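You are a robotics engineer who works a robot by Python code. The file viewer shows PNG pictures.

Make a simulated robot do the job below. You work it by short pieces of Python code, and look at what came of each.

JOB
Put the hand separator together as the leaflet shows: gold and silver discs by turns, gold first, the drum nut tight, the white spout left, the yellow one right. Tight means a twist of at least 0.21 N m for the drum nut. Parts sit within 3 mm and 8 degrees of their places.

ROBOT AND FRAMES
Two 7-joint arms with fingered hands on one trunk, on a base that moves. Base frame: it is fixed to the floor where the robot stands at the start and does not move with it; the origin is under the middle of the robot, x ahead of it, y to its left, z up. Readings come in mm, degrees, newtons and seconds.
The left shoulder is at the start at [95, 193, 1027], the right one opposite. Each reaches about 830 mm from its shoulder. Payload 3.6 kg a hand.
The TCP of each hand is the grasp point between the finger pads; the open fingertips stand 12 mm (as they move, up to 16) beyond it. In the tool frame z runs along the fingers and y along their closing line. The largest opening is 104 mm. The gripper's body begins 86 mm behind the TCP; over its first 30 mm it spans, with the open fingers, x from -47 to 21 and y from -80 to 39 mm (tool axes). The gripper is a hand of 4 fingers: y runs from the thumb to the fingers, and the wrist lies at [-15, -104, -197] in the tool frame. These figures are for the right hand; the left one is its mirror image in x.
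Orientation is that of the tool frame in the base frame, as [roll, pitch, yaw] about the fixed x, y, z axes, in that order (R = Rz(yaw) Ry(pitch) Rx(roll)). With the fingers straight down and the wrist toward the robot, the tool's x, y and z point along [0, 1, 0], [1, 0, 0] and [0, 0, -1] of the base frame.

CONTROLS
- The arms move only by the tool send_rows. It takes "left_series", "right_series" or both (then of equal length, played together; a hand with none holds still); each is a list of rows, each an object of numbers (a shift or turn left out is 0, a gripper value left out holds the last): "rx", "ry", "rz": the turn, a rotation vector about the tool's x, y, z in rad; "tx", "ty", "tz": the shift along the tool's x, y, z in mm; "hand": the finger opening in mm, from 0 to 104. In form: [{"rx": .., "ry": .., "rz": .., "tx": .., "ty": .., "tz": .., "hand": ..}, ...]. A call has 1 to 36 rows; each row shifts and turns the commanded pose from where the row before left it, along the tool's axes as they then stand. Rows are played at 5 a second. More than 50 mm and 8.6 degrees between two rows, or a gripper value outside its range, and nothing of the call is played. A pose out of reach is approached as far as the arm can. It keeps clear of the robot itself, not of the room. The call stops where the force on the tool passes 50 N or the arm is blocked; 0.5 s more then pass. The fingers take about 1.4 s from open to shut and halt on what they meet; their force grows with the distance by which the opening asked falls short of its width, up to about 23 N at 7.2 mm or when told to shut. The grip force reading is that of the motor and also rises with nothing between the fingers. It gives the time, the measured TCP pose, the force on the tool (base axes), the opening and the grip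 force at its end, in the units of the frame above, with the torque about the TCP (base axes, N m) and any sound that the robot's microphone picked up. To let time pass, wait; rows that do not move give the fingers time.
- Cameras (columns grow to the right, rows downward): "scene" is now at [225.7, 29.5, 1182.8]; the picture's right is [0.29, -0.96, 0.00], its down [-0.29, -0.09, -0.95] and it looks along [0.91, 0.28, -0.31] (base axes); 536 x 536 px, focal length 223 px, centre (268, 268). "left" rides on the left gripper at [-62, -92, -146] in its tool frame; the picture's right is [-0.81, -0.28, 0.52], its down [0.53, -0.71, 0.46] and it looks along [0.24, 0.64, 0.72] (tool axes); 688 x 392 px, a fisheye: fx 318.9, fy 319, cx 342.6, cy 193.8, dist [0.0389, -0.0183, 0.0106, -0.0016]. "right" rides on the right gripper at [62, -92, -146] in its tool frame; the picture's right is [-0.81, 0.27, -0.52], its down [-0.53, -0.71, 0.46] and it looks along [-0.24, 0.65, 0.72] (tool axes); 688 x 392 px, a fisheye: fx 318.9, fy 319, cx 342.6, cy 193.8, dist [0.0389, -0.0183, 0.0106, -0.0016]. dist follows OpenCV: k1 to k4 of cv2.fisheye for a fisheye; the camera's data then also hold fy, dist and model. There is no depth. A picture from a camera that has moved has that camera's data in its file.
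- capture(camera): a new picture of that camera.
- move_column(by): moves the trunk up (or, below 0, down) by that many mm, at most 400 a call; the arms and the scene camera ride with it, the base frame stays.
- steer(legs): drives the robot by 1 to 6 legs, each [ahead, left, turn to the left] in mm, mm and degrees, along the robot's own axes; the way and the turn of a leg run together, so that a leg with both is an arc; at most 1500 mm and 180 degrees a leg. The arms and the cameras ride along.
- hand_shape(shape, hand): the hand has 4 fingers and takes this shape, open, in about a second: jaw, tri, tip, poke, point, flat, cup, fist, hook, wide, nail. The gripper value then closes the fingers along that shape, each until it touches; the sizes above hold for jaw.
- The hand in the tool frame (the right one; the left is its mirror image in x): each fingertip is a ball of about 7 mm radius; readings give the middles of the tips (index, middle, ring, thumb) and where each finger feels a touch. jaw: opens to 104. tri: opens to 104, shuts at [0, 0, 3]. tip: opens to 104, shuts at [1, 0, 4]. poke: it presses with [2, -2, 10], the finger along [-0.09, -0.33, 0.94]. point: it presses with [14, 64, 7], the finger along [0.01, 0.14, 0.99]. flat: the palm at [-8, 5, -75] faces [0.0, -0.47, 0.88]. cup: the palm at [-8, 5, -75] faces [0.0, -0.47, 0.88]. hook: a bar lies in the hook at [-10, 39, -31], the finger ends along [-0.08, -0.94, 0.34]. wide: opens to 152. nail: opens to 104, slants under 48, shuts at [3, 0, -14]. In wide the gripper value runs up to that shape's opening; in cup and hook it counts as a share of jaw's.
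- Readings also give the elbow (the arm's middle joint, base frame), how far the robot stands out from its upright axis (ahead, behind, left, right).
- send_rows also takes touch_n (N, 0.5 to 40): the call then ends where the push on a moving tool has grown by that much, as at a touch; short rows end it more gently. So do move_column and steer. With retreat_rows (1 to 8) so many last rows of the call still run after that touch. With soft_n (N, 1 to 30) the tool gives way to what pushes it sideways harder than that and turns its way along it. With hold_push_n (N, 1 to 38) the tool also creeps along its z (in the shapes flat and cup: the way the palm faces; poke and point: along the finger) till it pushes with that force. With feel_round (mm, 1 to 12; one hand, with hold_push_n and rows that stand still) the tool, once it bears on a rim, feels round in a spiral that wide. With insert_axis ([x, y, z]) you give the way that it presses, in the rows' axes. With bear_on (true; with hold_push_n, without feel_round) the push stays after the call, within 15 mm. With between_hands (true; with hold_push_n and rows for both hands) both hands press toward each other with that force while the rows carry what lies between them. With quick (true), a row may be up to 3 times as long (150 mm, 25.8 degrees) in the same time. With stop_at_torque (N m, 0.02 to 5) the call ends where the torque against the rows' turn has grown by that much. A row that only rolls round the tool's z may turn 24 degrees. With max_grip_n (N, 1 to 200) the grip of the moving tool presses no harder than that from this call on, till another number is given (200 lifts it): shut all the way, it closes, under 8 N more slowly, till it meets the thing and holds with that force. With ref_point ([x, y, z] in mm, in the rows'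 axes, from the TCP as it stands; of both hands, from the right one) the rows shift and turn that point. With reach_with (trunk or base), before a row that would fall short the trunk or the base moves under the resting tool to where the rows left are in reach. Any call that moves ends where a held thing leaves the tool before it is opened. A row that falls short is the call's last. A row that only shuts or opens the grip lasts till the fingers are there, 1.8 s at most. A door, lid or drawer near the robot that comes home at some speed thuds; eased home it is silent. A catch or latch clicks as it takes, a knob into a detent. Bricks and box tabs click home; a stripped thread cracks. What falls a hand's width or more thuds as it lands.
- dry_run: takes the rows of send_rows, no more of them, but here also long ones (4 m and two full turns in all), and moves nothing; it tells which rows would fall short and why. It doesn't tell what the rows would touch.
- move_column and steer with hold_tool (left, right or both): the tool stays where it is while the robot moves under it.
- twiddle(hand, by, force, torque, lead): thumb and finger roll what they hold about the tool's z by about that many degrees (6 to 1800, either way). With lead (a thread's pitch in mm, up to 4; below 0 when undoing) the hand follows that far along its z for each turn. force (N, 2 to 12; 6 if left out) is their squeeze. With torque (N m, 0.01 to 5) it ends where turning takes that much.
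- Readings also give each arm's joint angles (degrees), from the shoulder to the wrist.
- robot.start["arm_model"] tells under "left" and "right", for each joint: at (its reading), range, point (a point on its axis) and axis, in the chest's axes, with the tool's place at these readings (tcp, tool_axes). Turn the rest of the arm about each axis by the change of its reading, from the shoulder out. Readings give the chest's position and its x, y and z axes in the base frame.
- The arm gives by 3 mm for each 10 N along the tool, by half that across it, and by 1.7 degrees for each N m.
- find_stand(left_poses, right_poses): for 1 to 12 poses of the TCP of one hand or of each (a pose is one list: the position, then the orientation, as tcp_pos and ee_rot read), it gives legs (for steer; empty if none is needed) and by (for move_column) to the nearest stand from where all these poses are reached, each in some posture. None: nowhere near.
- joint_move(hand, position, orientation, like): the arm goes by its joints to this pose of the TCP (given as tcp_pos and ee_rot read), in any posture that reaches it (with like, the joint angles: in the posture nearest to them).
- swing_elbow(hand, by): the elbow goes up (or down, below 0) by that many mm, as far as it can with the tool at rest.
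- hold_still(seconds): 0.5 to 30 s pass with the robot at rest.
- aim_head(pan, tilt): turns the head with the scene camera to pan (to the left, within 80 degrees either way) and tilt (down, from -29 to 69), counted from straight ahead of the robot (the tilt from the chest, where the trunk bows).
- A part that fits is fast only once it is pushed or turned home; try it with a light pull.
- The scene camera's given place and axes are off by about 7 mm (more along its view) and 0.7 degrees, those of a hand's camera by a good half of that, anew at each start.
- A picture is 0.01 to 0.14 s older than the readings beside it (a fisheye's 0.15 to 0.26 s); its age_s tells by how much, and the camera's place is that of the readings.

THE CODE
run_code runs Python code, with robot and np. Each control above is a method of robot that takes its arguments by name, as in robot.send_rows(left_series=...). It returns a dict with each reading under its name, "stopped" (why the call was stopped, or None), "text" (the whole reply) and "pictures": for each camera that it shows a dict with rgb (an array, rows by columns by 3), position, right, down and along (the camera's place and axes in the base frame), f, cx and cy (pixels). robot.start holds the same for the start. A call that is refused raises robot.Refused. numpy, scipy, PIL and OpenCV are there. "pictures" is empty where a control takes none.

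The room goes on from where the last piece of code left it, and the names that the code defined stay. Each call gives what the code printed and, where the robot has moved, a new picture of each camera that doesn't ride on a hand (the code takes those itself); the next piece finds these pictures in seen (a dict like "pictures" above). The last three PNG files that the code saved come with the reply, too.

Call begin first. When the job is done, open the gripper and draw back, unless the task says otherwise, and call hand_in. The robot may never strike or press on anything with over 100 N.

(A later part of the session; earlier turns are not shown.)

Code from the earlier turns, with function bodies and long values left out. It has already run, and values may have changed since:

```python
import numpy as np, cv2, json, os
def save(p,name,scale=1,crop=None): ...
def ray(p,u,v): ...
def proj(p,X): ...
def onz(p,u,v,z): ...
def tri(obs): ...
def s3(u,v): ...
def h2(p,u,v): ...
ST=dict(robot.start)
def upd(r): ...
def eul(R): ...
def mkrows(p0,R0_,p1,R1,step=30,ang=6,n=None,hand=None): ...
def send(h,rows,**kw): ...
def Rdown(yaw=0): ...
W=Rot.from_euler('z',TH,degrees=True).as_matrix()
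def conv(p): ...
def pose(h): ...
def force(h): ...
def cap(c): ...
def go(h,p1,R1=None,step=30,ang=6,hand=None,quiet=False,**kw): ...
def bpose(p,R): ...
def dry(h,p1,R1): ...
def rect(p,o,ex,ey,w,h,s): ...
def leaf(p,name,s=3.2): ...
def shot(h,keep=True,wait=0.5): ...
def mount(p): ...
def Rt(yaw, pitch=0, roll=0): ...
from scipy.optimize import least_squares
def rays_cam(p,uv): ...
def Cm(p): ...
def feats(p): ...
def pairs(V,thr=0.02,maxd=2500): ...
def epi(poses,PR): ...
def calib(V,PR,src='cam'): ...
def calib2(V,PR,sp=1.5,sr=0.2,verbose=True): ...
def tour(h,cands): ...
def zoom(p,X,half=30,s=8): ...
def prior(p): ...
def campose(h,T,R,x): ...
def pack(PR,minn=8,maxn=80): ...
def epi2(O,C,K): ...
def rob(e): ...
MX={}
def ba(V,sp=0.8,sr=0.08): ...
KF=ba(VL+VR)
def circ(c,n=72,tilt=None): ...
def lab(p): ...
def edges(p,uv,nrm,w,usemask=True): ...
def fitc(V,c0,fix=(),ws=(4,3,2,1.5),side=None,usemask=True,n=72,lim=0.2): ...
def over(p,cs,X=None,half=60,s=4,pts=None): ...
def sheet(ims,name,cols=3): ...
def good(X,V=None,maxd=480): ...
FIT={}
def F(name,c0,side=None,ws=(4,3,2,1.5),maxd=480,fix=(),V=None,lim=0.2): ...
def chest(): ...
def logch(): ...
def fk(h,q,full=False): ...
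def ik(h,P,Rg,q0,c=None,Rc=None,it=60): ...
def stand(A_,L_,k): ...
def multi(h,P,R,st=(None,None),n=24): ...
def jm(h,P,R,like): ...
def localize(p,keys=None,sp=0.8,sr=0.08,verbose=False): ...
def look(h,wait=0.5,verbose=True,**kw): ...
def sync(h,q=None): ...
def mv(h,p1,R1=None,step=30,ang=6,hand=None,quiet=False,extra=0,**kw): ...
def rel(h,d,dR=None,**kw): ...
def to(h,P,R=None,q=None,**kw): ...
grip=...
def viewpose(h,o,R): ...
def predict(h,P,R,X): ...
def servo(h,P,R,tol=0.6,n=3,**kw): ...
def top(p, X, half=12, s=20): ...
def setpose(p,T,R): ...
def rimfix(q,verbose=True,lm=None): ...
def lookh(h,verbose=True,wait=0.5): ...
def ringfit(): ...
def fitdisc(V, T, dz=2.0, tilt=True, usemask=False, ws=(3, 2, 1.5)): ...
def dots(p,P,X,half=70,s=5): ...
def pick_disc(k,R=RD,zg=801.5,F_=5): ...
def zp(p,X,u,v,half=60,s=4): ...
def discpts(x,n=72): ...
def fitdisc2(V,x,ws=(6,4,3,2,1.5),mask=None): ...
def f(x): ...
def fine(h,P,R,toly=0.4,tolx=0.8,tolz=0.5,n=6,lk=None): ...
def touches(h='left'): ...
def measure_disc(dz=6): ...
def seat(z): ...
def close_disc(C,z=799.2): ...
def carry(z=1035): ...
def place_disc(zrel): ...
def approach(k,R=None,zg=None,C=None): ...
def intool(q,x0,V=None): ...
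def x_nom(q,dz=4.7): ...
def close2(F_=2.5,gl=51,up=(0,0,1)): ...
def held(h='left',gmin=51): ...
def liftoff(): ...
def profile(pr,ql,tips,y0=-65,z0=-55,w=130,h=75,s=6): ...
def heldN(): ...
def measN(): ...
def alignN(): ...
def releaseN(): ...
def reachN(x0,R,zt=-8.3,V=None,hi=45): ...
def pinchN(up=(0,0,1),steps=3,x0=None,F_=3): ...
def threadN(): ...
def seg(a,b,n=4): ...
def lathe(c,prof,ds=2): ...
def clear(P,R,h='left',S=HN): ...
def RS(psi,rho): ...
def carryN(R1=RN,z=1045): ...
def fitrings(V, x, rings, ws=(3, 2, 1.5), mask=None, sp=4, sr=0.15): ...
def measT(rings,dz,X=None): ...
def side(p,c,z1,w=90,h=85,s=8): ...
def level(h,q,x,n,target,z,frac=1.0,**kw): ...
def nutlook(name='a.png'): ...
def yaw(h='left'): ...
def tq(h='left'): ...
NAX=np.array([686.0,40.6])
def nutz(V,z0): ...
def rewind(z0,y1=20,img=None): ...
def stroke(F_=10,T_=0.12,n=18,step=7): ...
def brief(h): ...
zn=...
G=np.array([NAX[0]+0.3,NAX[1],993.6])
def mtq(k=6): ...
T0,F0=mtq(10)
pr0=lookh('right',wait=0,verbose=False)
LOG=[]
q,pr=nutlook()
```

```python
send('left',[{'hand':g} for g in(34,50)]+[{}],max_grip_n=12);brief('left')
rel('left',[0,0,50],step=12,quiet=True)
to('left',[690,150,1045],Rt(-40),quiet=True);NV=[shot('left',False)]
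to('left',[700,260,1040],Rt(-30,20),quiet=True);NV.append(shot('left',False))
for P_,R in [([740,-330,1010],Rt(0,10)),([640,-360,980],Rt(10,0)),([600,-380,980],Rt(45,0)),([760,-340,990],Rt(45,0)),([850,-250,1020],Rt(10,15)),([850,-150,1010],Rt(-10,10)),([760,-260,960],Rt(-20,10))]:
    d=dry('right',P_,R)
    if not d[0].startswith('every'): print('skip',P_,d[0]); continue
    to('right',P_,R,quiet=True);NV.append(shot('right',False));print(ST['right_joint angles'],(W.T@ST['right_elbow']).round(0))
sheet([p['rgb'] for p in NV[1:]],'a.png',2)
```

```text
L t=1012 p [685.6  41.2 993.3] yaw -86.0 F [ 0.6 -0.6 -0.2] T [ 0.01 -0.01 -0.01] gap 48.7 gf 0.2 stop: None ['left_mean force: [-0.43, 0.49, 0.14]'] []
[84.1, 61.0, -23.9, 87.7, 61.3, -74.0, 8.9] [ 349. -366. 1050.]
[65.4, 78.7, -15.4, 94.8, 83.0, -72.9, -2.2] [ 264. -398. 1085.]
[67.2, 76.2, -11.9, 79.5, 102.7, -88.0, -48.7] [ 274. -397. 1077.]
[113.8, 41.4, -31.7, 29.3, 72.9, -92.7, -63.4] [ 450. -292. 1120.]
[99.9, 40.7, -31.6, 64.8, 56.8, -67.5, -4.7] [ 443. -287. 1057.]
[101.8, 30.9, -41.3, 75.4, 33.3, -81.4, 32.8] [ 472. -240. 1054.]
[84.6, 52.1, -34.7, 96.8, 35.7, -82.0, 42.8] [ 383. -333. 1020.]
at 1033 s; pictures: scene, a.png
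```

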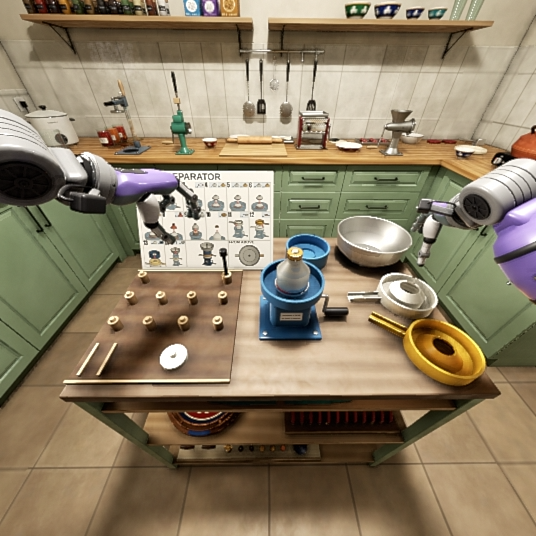

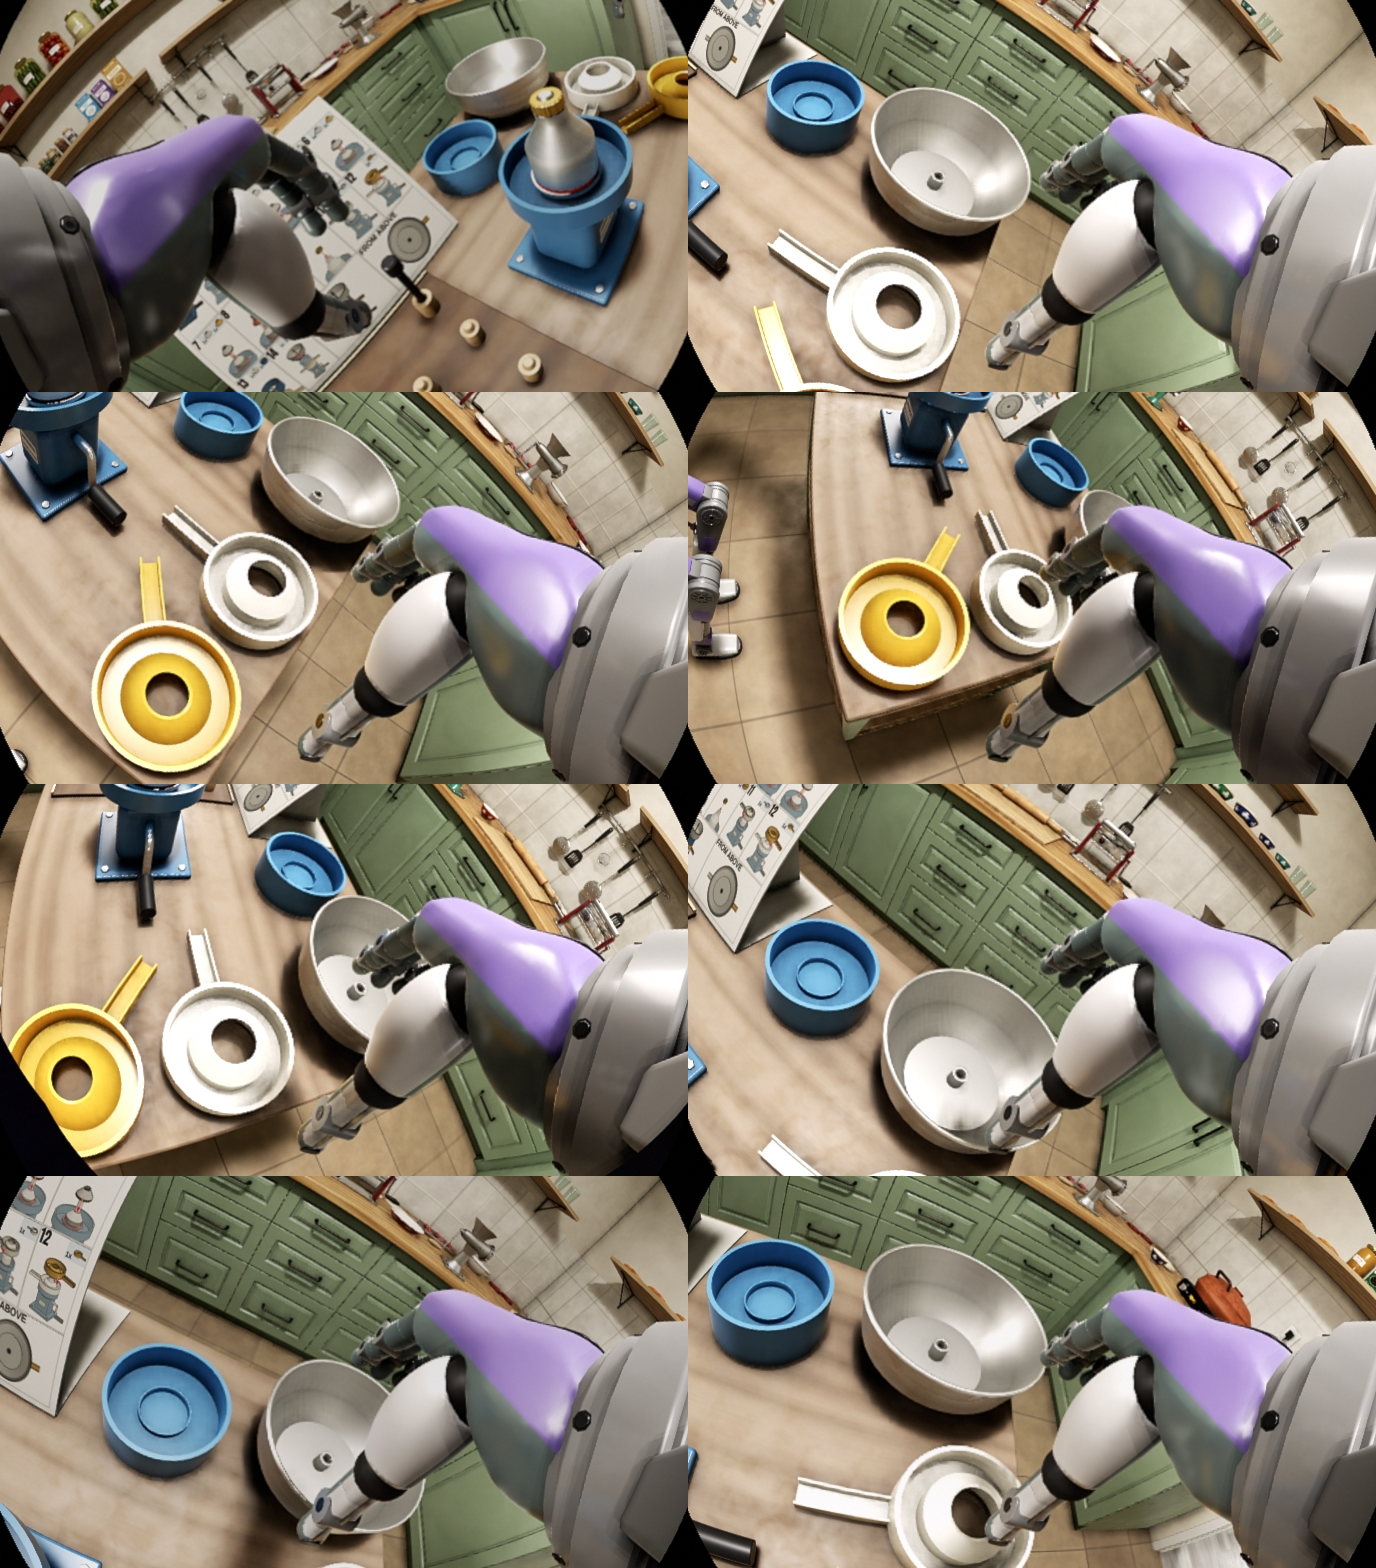

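```python
import inspect
from PIL import Image
ims=[p['rgb'] for p in NV]
def tile(ims,name,cols):
    h,w=ims[0].shape[:2]; rows=(len(ims)+cols-1)//cols
    S=np.zeros((rows*h,cols*w,3),np.uint8)
    for i,im in enumerate(ims): S[(i//cols)*h:(i//cols+1)*h,(i%cols)*w:(i%cols+1)*w]=im
    Image.fromarray(S).save(name)
tile(ims[:4],'nv0.png',2); tile(ims[4:],'nv1.png',2)
for p in NV: print(p['hand'],np.round(p['tcp']),np.round(p['position']),np.round(p['along'],2))
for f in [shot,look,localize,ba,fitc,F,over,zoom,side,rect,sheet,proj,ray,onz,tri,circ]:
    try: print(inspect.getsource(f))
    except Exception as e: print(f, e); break
```

```text
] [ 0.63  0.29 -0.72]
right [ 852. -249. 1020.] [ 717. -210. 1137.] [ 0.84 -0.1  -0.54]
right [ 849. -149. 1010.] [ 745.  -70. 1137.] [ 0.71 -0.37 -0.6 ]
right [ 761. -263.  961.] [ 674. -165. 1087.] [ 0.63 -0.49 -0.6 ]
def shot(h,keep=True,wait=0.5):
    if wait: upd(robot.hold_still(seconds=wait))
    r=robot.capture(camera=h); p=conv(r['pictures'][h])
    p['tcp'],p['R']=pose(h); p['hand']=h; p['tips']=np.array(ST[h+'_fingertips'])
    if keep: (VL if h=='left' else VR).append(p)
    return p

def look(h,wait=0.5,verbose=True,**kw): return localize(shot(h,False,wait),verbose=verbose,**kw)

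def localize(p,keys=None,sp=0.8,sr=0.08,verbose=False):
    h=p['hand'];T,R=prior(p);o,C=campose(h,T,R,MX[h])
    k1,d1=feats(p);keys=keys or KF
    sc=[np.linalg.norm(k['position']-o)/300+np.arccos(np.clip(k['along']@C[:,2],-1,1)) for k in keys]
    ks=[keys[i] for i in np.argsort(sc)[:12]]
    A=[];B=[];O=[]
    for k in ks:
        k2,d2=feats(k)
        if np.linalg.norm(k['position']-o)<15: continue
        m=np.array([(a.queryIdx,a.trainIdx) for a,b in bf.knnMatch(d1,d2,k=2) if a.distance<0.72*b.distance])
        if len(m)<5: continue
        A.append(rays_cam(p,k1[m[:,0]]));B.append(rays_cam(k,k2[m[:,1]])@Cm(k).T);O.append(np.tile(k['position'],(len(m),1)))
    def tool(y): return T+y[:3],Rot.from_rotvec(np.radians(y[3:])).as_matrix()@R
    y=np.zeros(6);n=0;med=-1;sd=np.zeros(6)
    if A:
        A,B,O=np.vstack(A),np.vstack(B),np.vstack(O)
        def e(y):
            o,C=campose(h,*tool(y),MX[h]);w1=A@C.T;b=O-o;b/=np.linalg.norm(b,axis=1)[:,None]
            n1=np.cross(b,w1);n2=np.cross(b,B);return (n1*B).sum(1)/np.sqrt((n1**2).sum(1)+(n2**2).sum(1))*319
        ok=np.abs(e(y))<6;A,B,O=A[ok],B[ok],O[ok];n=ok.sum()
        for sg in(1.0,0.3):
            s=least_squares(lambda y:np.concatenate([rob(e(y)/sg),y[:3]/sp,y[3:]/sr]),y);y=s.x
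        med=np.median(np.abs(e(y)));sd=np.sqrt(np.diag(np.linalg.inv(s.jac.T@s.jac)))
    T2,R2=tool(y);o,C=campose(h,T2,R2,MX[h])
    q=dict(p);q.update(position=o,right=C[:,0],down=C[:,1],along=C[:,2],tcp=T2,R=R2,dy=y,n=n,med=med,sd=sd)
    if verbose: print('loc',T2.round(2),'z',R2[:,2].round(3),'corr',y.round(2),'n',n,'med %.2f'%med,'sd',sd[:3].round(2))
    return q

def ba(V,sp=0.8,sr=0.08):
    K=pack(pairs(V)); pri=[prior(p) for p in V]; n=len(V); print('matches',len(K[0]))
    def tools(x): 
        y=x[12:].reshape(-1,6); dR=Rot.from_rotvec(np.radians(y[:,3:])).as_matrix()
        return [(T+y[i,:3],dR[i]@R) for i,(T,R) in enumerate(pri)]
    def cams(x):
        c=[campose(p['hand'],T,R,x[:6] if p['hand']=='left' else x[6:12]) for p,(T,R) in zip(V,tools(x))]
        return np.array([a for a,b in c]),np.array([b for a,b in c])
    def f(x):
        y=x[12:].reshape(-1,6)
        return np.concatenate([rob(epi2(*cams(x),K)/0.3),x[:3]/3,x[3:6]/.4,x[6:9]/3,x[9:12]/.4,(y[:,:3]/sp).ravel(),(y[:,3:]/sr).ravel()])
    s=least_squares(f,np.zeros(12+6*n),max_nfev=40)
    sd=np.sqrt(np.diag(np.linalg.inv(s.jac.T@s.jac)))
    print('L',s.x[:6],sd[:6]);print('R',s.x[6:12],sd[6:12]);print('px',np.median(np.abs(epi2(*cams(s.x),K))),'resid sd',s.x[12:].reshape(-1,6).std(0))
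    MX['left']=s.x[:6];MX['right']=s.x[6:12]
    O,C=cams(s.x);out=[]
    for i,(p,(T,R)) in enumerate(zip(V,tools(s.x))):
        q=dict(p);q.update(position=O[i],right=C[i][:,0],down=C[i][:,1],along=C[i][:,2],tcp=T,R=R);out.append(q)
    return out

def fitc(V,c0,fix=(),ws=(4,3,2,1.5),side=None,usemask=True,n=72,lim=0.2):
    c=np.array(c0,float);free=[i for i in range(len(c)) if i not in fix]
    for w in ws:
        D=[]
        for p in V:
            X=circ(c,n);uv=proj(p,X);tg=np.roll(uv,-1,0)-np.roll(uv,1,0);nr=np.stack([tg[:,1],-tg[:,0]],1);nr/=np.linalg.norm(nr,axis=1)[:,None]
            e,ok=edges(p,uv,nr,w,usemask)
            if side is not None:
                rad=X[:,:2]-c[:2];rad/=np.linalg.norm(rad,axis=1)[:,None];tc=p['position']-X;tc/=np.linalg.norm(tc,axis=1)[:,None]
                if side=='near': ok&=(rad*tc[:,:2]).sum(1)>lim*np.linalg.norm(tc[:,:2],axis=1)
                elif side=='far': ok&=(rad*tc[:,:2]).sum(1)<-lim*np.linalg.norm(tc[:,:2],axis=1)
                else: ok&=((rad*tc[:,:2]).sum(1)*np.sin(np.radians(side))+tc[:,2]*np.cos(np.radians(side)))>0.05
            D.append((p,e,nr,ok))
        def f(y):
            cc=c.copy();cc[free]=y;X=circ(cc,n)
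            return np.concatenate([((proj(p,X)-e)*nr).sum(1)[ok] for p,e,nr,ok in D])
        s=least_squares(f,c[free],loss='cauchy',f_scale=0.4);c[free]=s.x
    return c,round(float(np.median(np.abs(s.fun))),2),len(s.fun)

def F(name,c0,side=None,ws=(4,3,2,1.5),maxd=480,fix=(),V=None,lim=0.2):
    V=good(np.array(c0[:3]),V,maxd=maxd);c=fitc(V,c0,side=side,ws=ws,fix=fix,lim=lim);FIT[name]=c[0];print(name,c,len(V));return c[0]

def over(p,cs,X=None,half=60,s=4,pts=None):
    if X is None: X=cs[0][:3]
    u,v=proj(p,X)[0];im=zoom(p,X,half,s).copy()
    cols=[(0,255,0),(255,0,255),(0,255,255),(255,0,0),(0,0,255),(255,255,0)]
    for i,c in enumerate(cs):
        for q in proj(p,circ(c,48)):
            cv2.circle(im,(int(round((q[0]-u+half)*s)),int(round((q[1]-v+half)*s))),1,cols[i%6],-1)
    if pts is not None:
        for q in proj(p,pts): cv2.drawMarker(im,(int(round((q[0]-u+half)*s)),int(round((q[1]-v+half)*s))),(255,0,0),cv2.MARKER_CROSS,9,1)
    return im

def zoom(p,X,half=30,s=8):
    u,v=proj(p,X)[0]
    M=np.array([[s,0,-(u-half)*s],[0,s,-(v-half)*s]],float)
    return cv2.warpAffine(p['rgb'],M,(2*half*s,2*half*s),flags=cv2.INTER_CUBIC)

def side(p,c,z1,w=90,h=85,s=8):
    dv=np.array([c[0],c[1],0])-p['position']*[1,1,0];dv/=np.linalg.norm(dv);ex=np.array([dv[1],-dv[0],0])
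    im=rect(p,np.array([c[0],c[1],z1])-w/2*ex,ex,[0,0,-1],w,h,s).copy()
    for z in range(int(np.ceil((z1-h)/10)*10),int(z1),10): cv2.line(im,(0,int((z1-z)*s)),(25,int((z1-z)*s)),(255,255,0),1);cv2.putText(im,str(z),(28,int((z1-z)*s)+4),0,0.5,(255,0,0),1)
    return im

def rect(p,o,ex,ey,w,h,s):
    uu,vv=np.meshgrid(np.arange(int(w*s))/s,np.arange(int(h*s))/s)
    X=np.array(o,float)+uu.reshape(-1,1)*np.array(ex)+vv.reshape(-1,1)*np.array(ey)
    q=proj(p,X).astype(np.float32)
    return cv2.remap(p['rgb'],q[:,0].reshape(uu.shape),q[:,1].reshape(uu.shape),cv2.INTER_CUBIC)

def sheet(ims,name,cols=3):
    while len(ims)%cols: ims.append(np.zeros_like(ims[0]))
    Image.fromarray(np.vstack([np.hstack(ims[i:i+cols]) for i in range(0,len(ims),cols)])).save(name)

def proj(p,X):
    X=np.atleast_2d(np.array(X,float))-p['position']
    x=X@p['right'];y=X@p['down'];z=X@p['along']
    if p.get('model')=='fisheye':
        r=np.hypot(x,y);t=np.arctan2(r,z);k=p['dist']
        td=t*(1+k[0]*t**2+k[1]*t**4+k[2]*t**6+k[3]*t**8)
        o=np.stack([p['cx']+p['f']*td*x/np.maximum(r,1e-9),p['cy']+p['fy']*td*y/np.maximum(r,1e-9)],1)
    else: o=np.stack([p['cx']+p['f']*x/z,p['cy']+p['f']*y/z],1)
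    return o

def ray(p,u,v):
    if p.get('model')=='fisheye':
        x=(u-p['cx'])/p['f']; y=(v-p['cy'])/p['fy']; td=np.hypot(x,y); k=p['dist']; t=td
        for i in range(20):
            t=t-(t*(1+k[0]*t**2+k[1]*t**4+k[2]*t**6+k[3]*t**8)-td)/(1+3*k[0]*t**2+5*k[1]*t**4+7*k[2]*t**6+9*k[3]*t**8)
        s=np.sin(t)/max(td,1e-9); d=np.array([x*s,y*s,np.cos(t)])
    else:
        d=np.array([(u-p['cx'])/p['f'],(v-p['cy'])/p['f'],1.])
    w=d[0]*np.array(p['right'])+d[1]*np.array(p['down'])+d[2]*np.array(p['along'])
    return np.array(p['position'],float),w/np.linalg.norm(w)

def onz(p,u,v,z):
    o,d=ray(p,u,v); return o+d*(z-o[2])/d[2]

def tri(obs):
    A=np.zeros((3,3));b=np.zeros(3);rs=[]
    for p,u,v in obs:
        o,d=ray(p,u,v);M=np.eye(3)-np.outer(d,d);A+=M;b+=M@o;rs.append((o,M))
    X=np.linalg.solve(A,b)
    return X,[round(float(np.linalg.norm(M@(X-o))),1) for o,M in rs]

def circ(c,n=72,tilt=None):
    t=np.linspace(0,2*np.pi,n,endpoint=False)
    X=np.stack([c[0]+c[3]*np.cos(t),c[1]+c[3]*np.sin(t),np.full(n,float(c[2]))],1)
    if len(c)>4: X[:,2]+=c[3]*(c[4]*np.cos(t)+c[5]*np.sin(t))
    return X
at 1033 s; pictures: nv0.png, nv1.png
```

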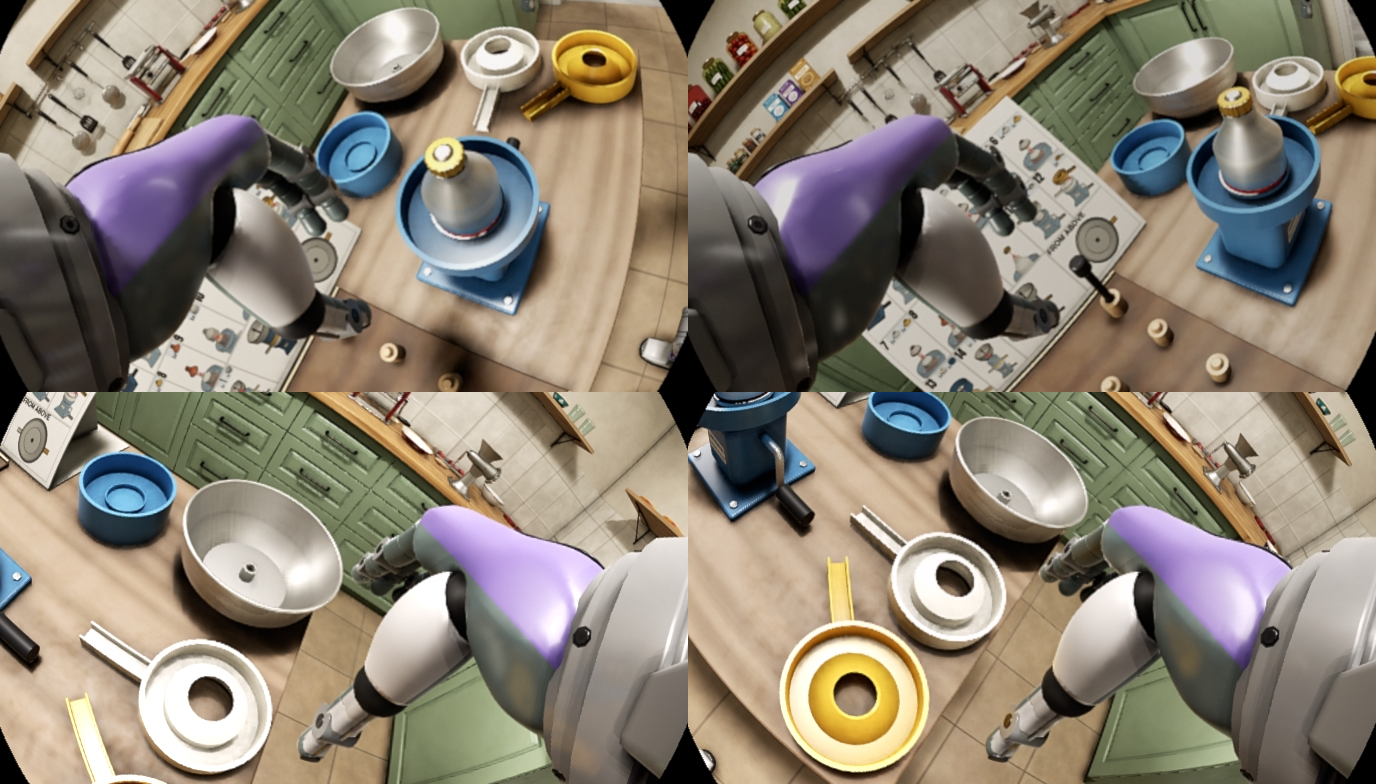

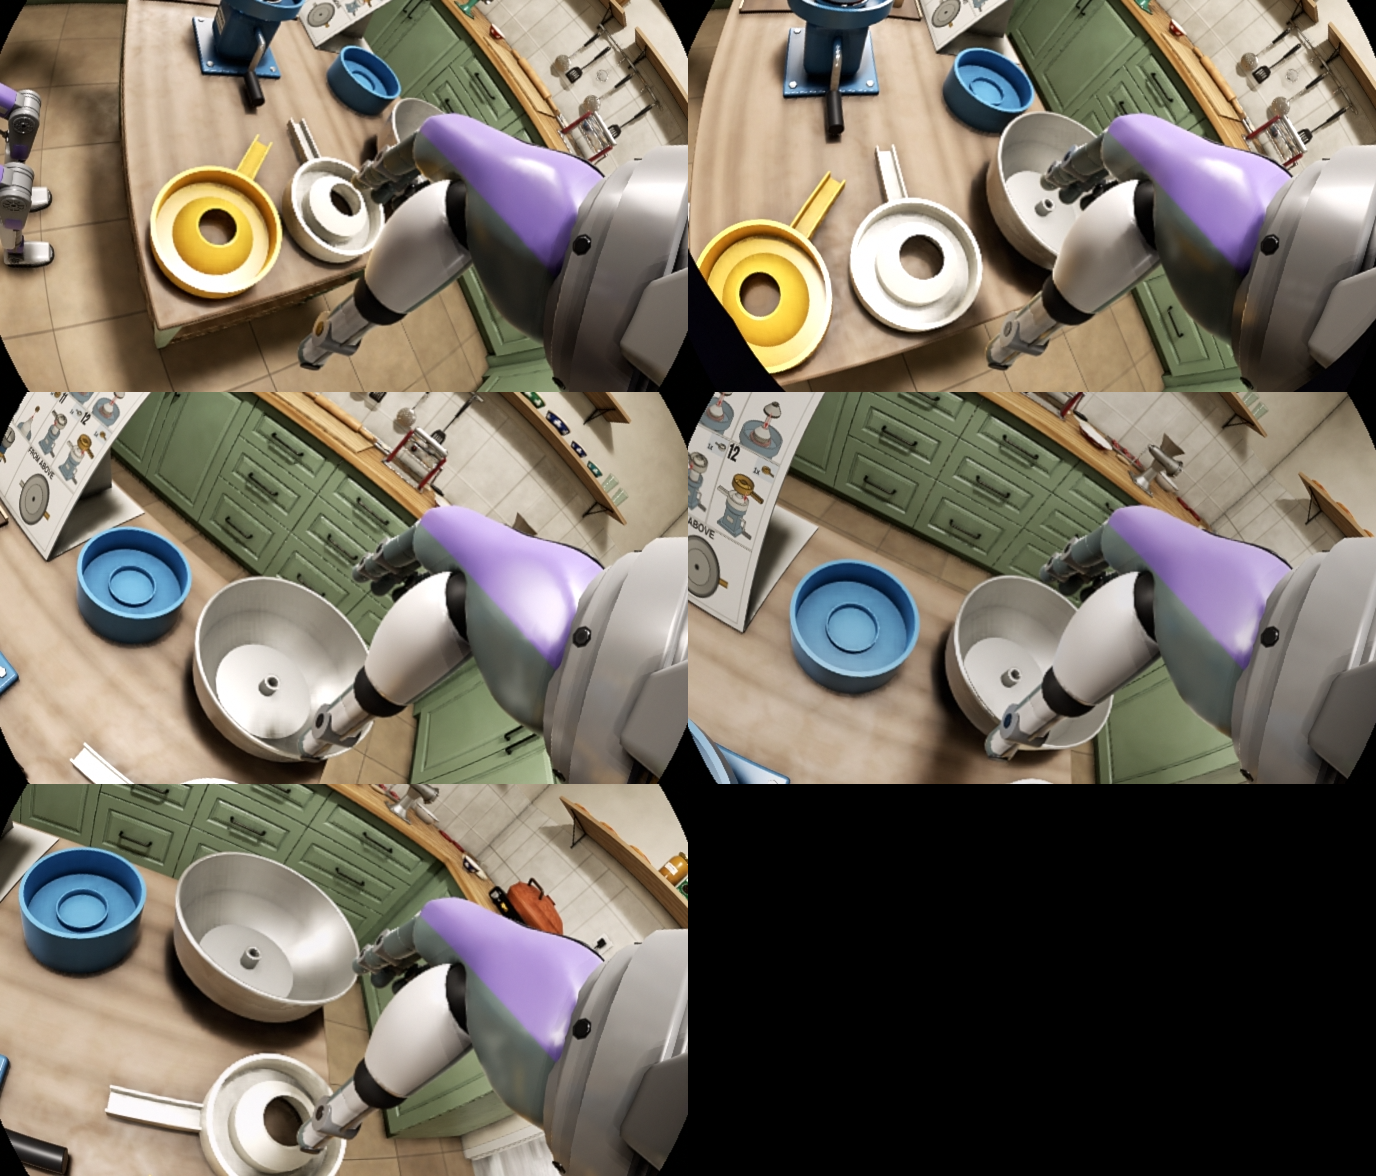

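```python
print(len(KF),[ (k['hand'],np.round(k['position']).tolist()) for k in KF][-12:], MX)
NL=[localize(p,verbose=True) for p in NV]
```

```text
24 [('left', [676.0, 456.0, 1150.0]), ('left', [606.0, 365.0, 1185.0]), ('left', [575.0, 328.0, 1175.0]), ('left', [586.0, 108.0, 1171.0]), ('left', [546.0, 160.0, 1104.0]), ('right', [506.0, -135.0, 1204.0]), ('right', [554.0, -40.0, 1203.0]), ('right', [537.0, -9.0, 1196.0]), ('right', [561.0, -188.0, 1122.0]), ('left', [575.0, 29.0, 1111.0]), ('right', [559.0, -129.0, 1085.0]), ('left', [708.0, 347.0, 1047.0])] {'left': array([-3.67,  3.8 ,  4.21, -0.05, -0.16, -0.28]), 'right': array([ 1.67, -3.18,  1.68, -0.21, -0.05, -0.31])}
loc [ 692.24  150.18 1045.59] z [ 0. -0. -1.] corr [-0.14  0.55 -0.63  0.03  0.01  0.07] n 569 med 0.19 sd [0.13 0.14 0.25]
loc [ 698.61  259.75 1042.25] z [ 0.29 -0.16 -0.94] corr [-0.86  0.62 -0.11 -0.04 -0.05  0.02] n 1186 med 0.16 sd [0.1  0.11 0.07]
loc [ 739.96 -329.05 1009.32] z [ 0.17  0.   -0.98] corr [ 0.4   0.2   1.2  -0.07  0.01 -0.02] n 913 med 0.19 sd [0.17 0.28 0.24]
loc [ 639.68 -360.13  981.18] z [ 0. -0. -1.] corr [-0.15  0.52  0.78  0.03 -0.02  0.08] n 557 med 0.22 sd [0.22 0.62 0.33]
loc [ 599.77 -378.64  980.26] z [ 0.01  0.   -1.  ] corr [ 0.31  0.72  0.    0.   -0.04  0.08] n 412 med 0.24 sd [0.36 0.7  0.42]
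loc [ 760.12 -340.52  988.09] z [ 0. -0. -1.] corr [ 0.17  0.31  0.11  0.06 -0.01  0.09] n 374 med 0.29 sd [0.41 0.54 0.42]
loc [ 850.74 -248.41 1019.56] z [ 0.25  0.05 -0.97] corr [-0.96  0.65 -0.01  0.03  0.02  0.02] n 1074 med 0.18 sd [0.16 0.18 0.18]
loc [ 848.99 -148.78 1009.52] z [ 0.17 -0.03 -0.98] corr [ 0.35  0.92 -0.12  0.03  0.04 -0.14] n 921 med 0.19 sd [0.17 0.2  0.2 ]
loc [ 761.67 -263.31  959.7 ] z [ 0.16 -0.06 -0.98] corr [ 0.51  0.07 -0.45  0.07  0.01 -0.09] n 387 med 0.22 sd [0.38 0.17 0.22]
at 1033 s; pictures: none, as the robot has not moved
```

```python
def cfit_pts(obs,z0=820):
    # obs: list of (p,[(u,v)...]) points on a horizontal circle
    def f(c):
        r=[]
        for p,pts in obs:
            for u,v in pts:
                X=onz(p,u,v,c[2]); r.append(np.hypot(*(X[:2]-c[:2]))-c[3])
        return r
    X=np.array([onz(p,u,v,z0) for p,pts in obs for u,v in pts]); c0=[*X[:,:2].mean(0),z0,60]
    s=least_squares(f,c0); return s.x.round(1),np.abs(s.fun).max().round(1)
# yellow outer rim
yo=cfit_pts([(NL[3],[(780-688,690-392),(855-688,621-392),(929-688,700-392),(855-688,771-392)]),(NL[4],[(151,230),(215,166),(279,225),(215,293)]),(NL[0],[(552,55),(590,31),(637,70),(600,92)])])
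wo=cfit_pts([(NL[2],[(139,700-392),(205,639-392),(272,715-392),(210,772-392)]),(NL[5],[(851-688,262),(915-688,197),(983-688,268),(918-688,330)]),(NL[0],[(461,55),(500,28),(542,55),(503,80)])])
co=cfit_pts([(NL[6],[(77,575-392),(134,528-392),(191,575-392),(134,620-392)]),(NL[7],[(790-688,620-392),(854-688,560-392),(919-688,622-392),(854-688,679-392)]),(NL[8],[(19,893-784),(83,849-784),(146,893-784),(83,938-784)]),(NL[0],[(316,160),(355,112),(391,135),(350,181)])],z0=830)
bo=cfit_pts([(NL[2],[(182,520-392),(225,479-392),(343,575-392),(290,614-392)]),(NL[8],[(175,900-784),(225,852-784),(359,965-784),(305,1006-784)]),(NL[0],[(331,60),(400,8),(440,25),(370,86)])],z0=870)
print(yo,wo,co,bo)
for n,c in [('yo',yo),('wo',wo),('co',co),('bo',bo)]:
    F(n,c[0],V=NL,maxd=600,ws=(3,2,1.5))
ims=[]
for n,idx in [('yo',[3,4,5]),('wo',[2,3,5]),('co',[6,7,8]),('bo',[2,6,8])]:
    for i in idx: ims.append(over(NL[i],[FIT[n]],half=100,s=3))
sheet(ims[:6],'a.png',3);sheet(ims[6:],'b.png',3)
```

```text
(array([ 582.9, -288.9,  811.7,   72.3]), np.float64(2.7)) (array([ 747.9, -289.2,  812.3,   73. ]), np.float64(5.1)) (array([928.7, -40.2, 838.8,  71. ]), np.float64(2.9)) (array([ 953.5, -251.8,  874.5,  116.5]), np.float64(2.8))
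yo (array([ 582.88, -289.98,  816.86,   71.15]), 0.24, 239) 4
wo (array([ 747.84, -289.02,  816.18,   71.37]), 0.23, 230) 4
co (array([930.31, -38.68, 839.07,  71.18]), 0.2, 449) 8
bo (array([ 951.37, -252.09,  877.62,  114.41]), 0.24, 199) 4
at 1033 s; pictures: a.png, b.png
```

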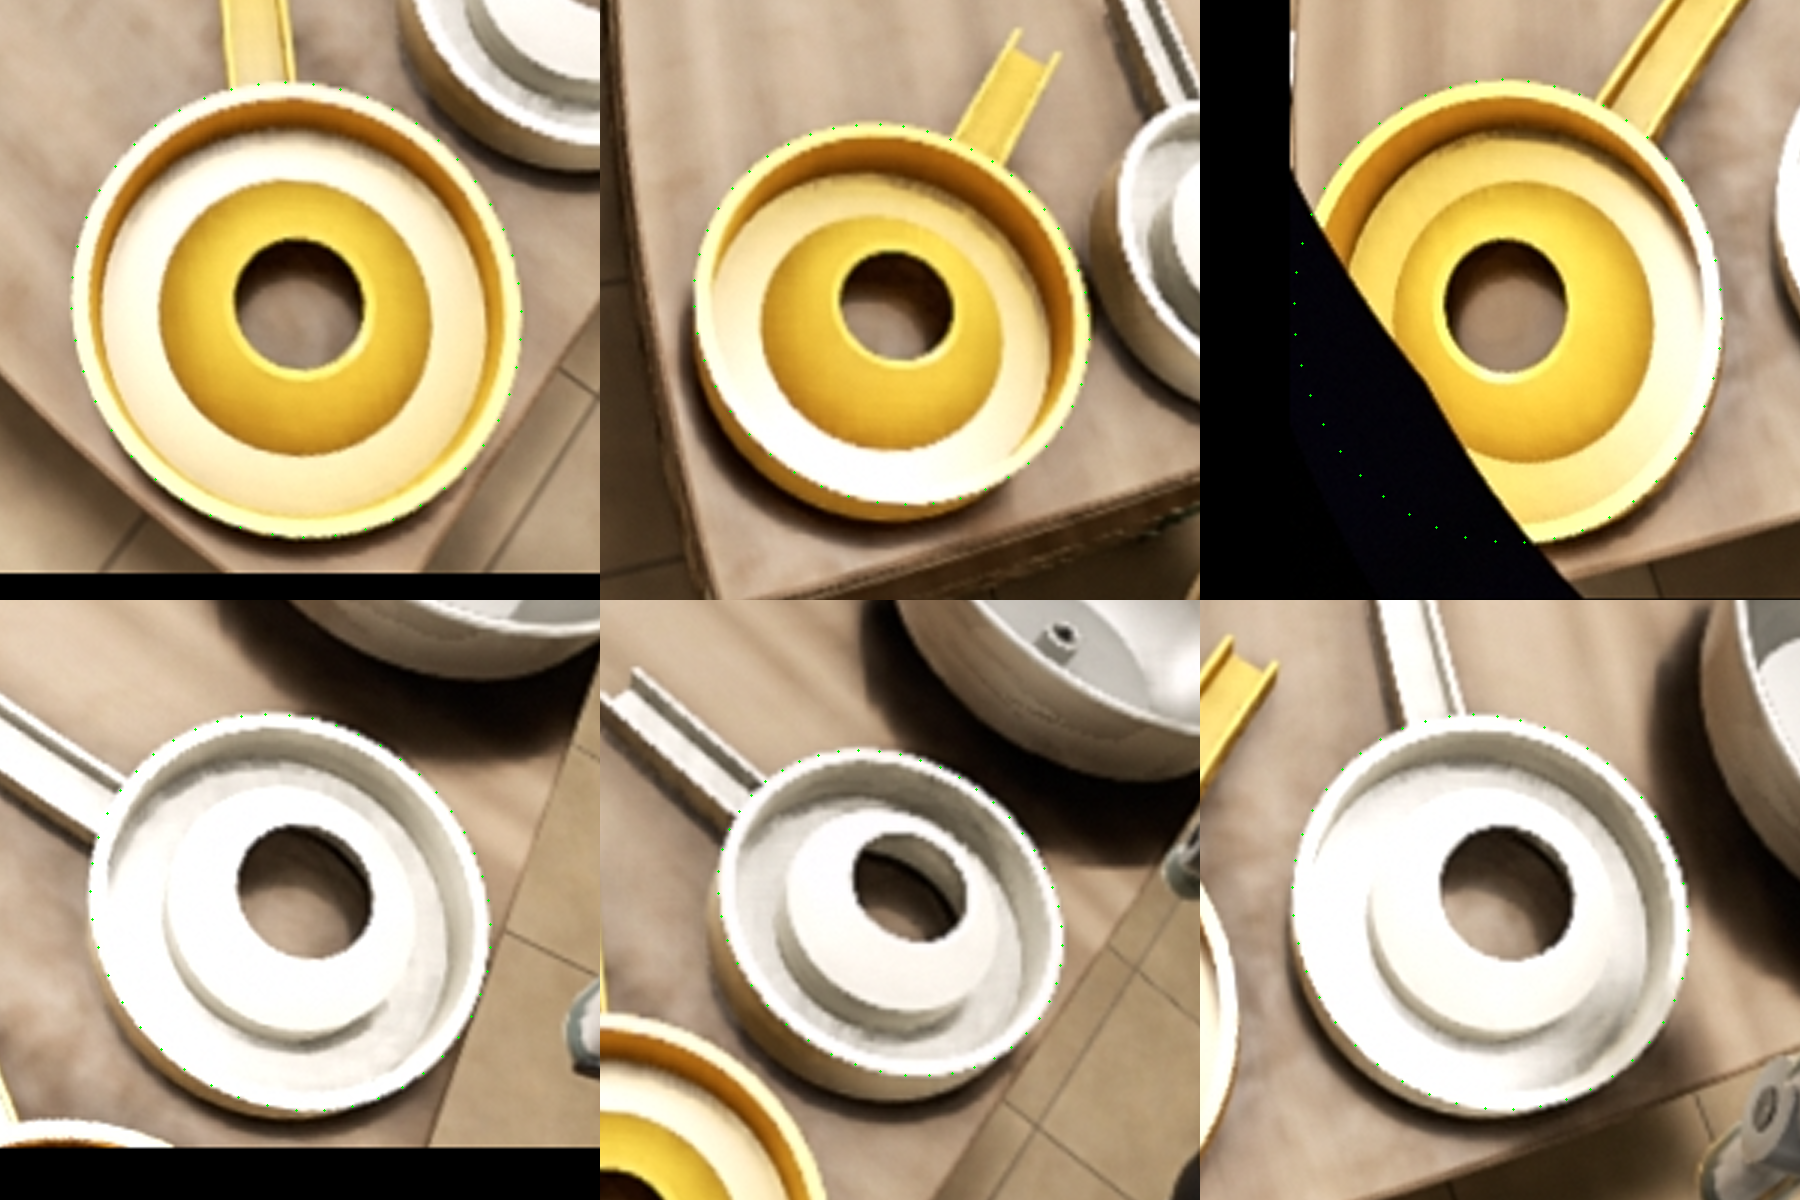

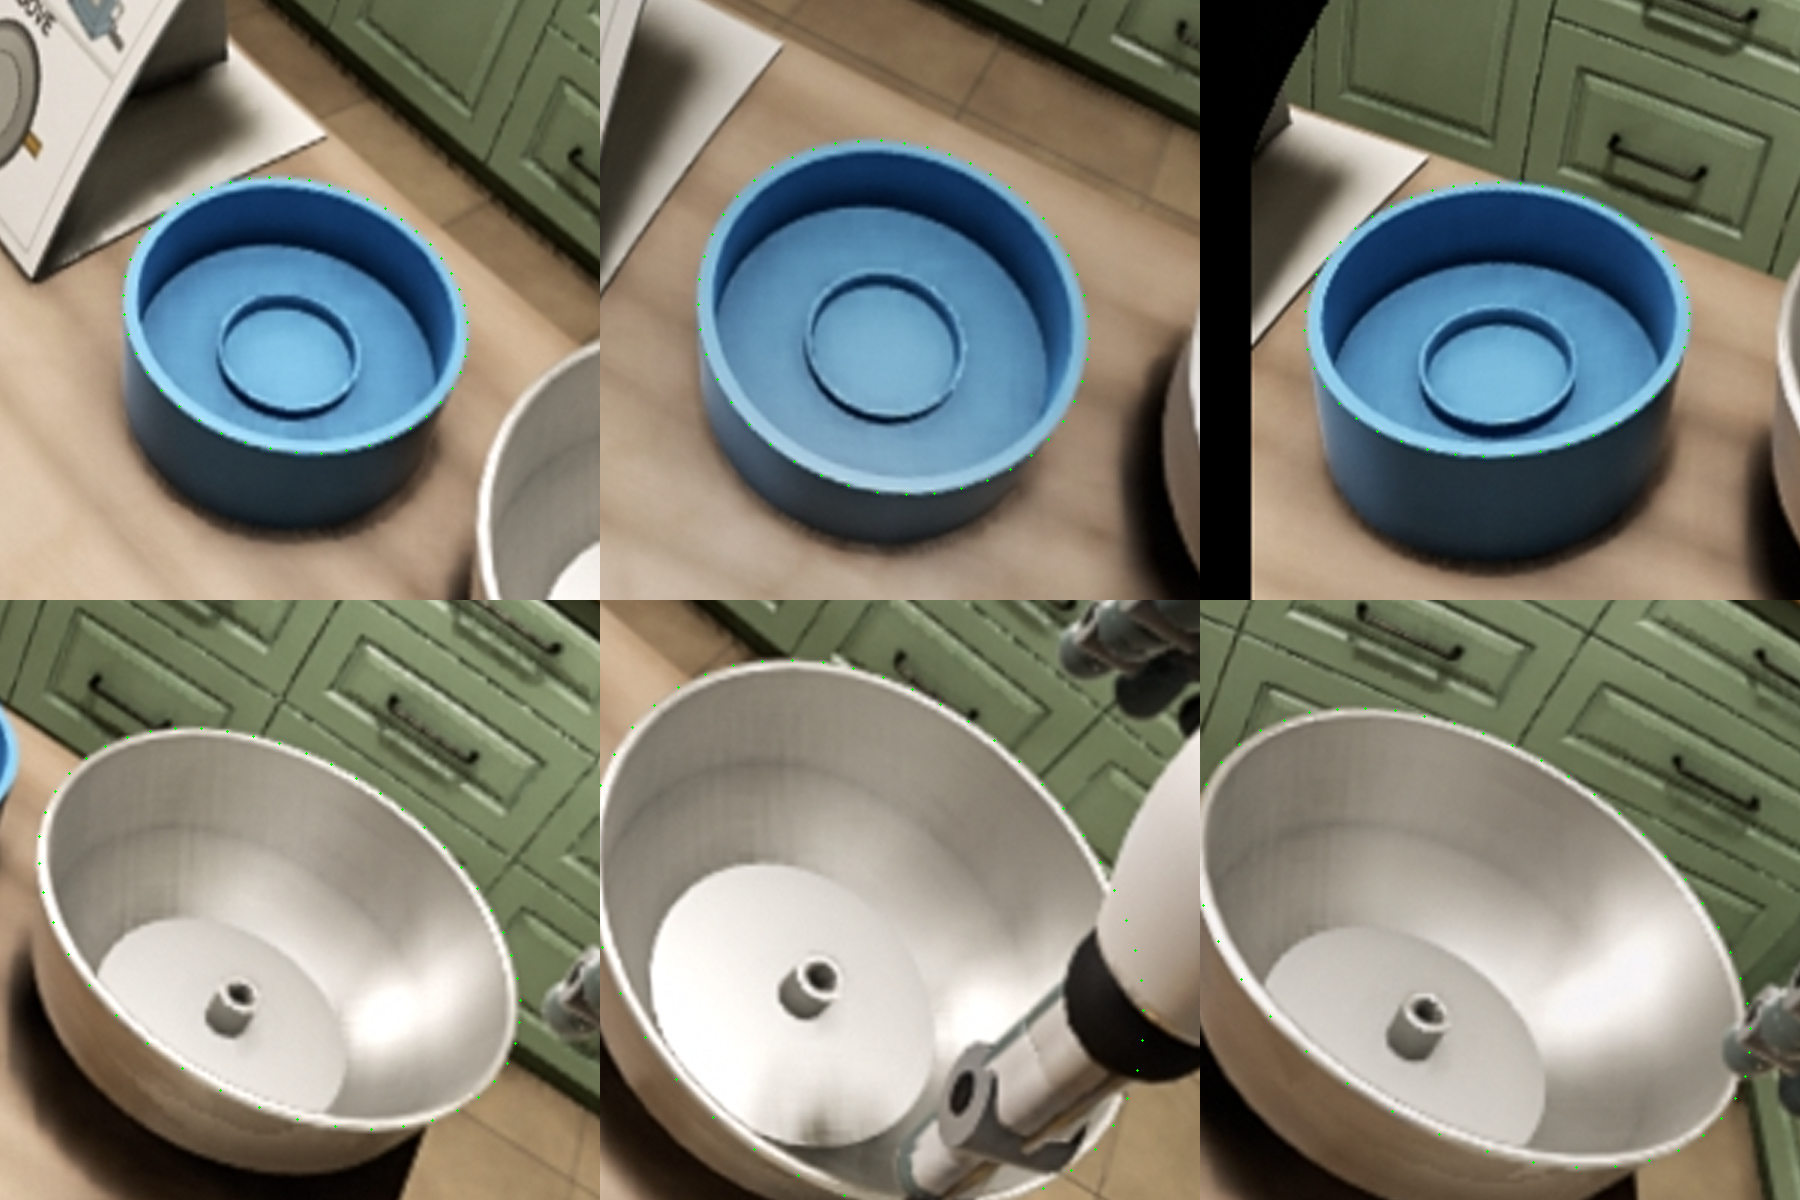

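```python
Y=FIT['yo'];Wo=FIT['wo'];Co=FIT['co'];Bo=FIT['bo']
def zr(p,u,v,c):
    # ray vs. vertical plane through axis, gives (r,z) at nearest approach
    o,d=ray(p,u,v);t=((c[:2]-o[:2])@d[:2])/(d[:2]@d[:2]);X=o+t*d;return np.hypot(*(X[:2]-c[:2])).round(1),X[2].round(1)
F('yi',[Y[0],Y[1],Y[2],66],V=NL,maxd=600,ws=(2,1.5))
F('wi',[Wo[0],Wo[1],Wo[2],66],V=NL,maxd=600,ws=(2,1.5))
F('ci',[Co[0],Co[1],Co[2],66],V=NL,maxd=600,ws=(2,1.5))
yh=cfit_pts([(NL[3],[(833-688,693-392),(855-688,673-392),(876-688,693-392),(855-688,716-392)]),(NL[4],[(199,224),(218,208),(237,224),(218,244)]),(NL[5],[(739-688,293),(759-688,272),(780-688,293),(759-688,316)])]);print(yh)
wh=cfit_pts([(NL[2],[(188,697-392),(209,677-392),(233,700-392),(212,721-392)]),(NL[5],[(899-688,255),(920-688,235),(945-688,258),(924-688,280)]),(NL[3],[(936-688,575-392),(951-688,561-392),(974-688,581-392),(958-688,597-392)])]);print(wh)
F('yh',yh[0],V=NL,maxd=600,ws=(2,1.5));F('wh',wh[0],V=NL,maxd=600,ws=(2,1.5))
ims=[]
for c,idx,z1 in [(Wo,[0,1,3],880),(Y,[0,1,4],880),(Co,[0,1,8],880)]:
    for i in idx: ims.append(side(NL[i],c,z1,w=190,h=140,s=3))
sheet(ims,'a.png',3)
ims=[side(NL[i],Bo,940,w=280,h=220,s=2.5) for i in [0,1,2,3]]
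sheet(ims,'b.png',2)
```

```text
yi (array([ 582.77, -289.99,  815.64,   65.8 ]), 0.19, 228) 4
wi (array([ 748.05, -288.92,  815.64,   65.38]), 0.26, 196) 4
ci (array([930.52, -38.51, 838.66,  65.62]), 0.24, 452) 7
(array([ 583. , -290.4,  813.4,   20.4]), np.float64(1.1))
(array([ 748.7, -289.7,  825.3,   23.6]), np.float64(1.1))
yh (array([ 582.88, -290.  ,  811.07,   20.66]), 0.21, 269) 4
wh (array([ 747.79, -288.96,  827.58,   23.5 ]), 0.27, 315) 5
at 1033 s; pictures: a.png, b.png
```

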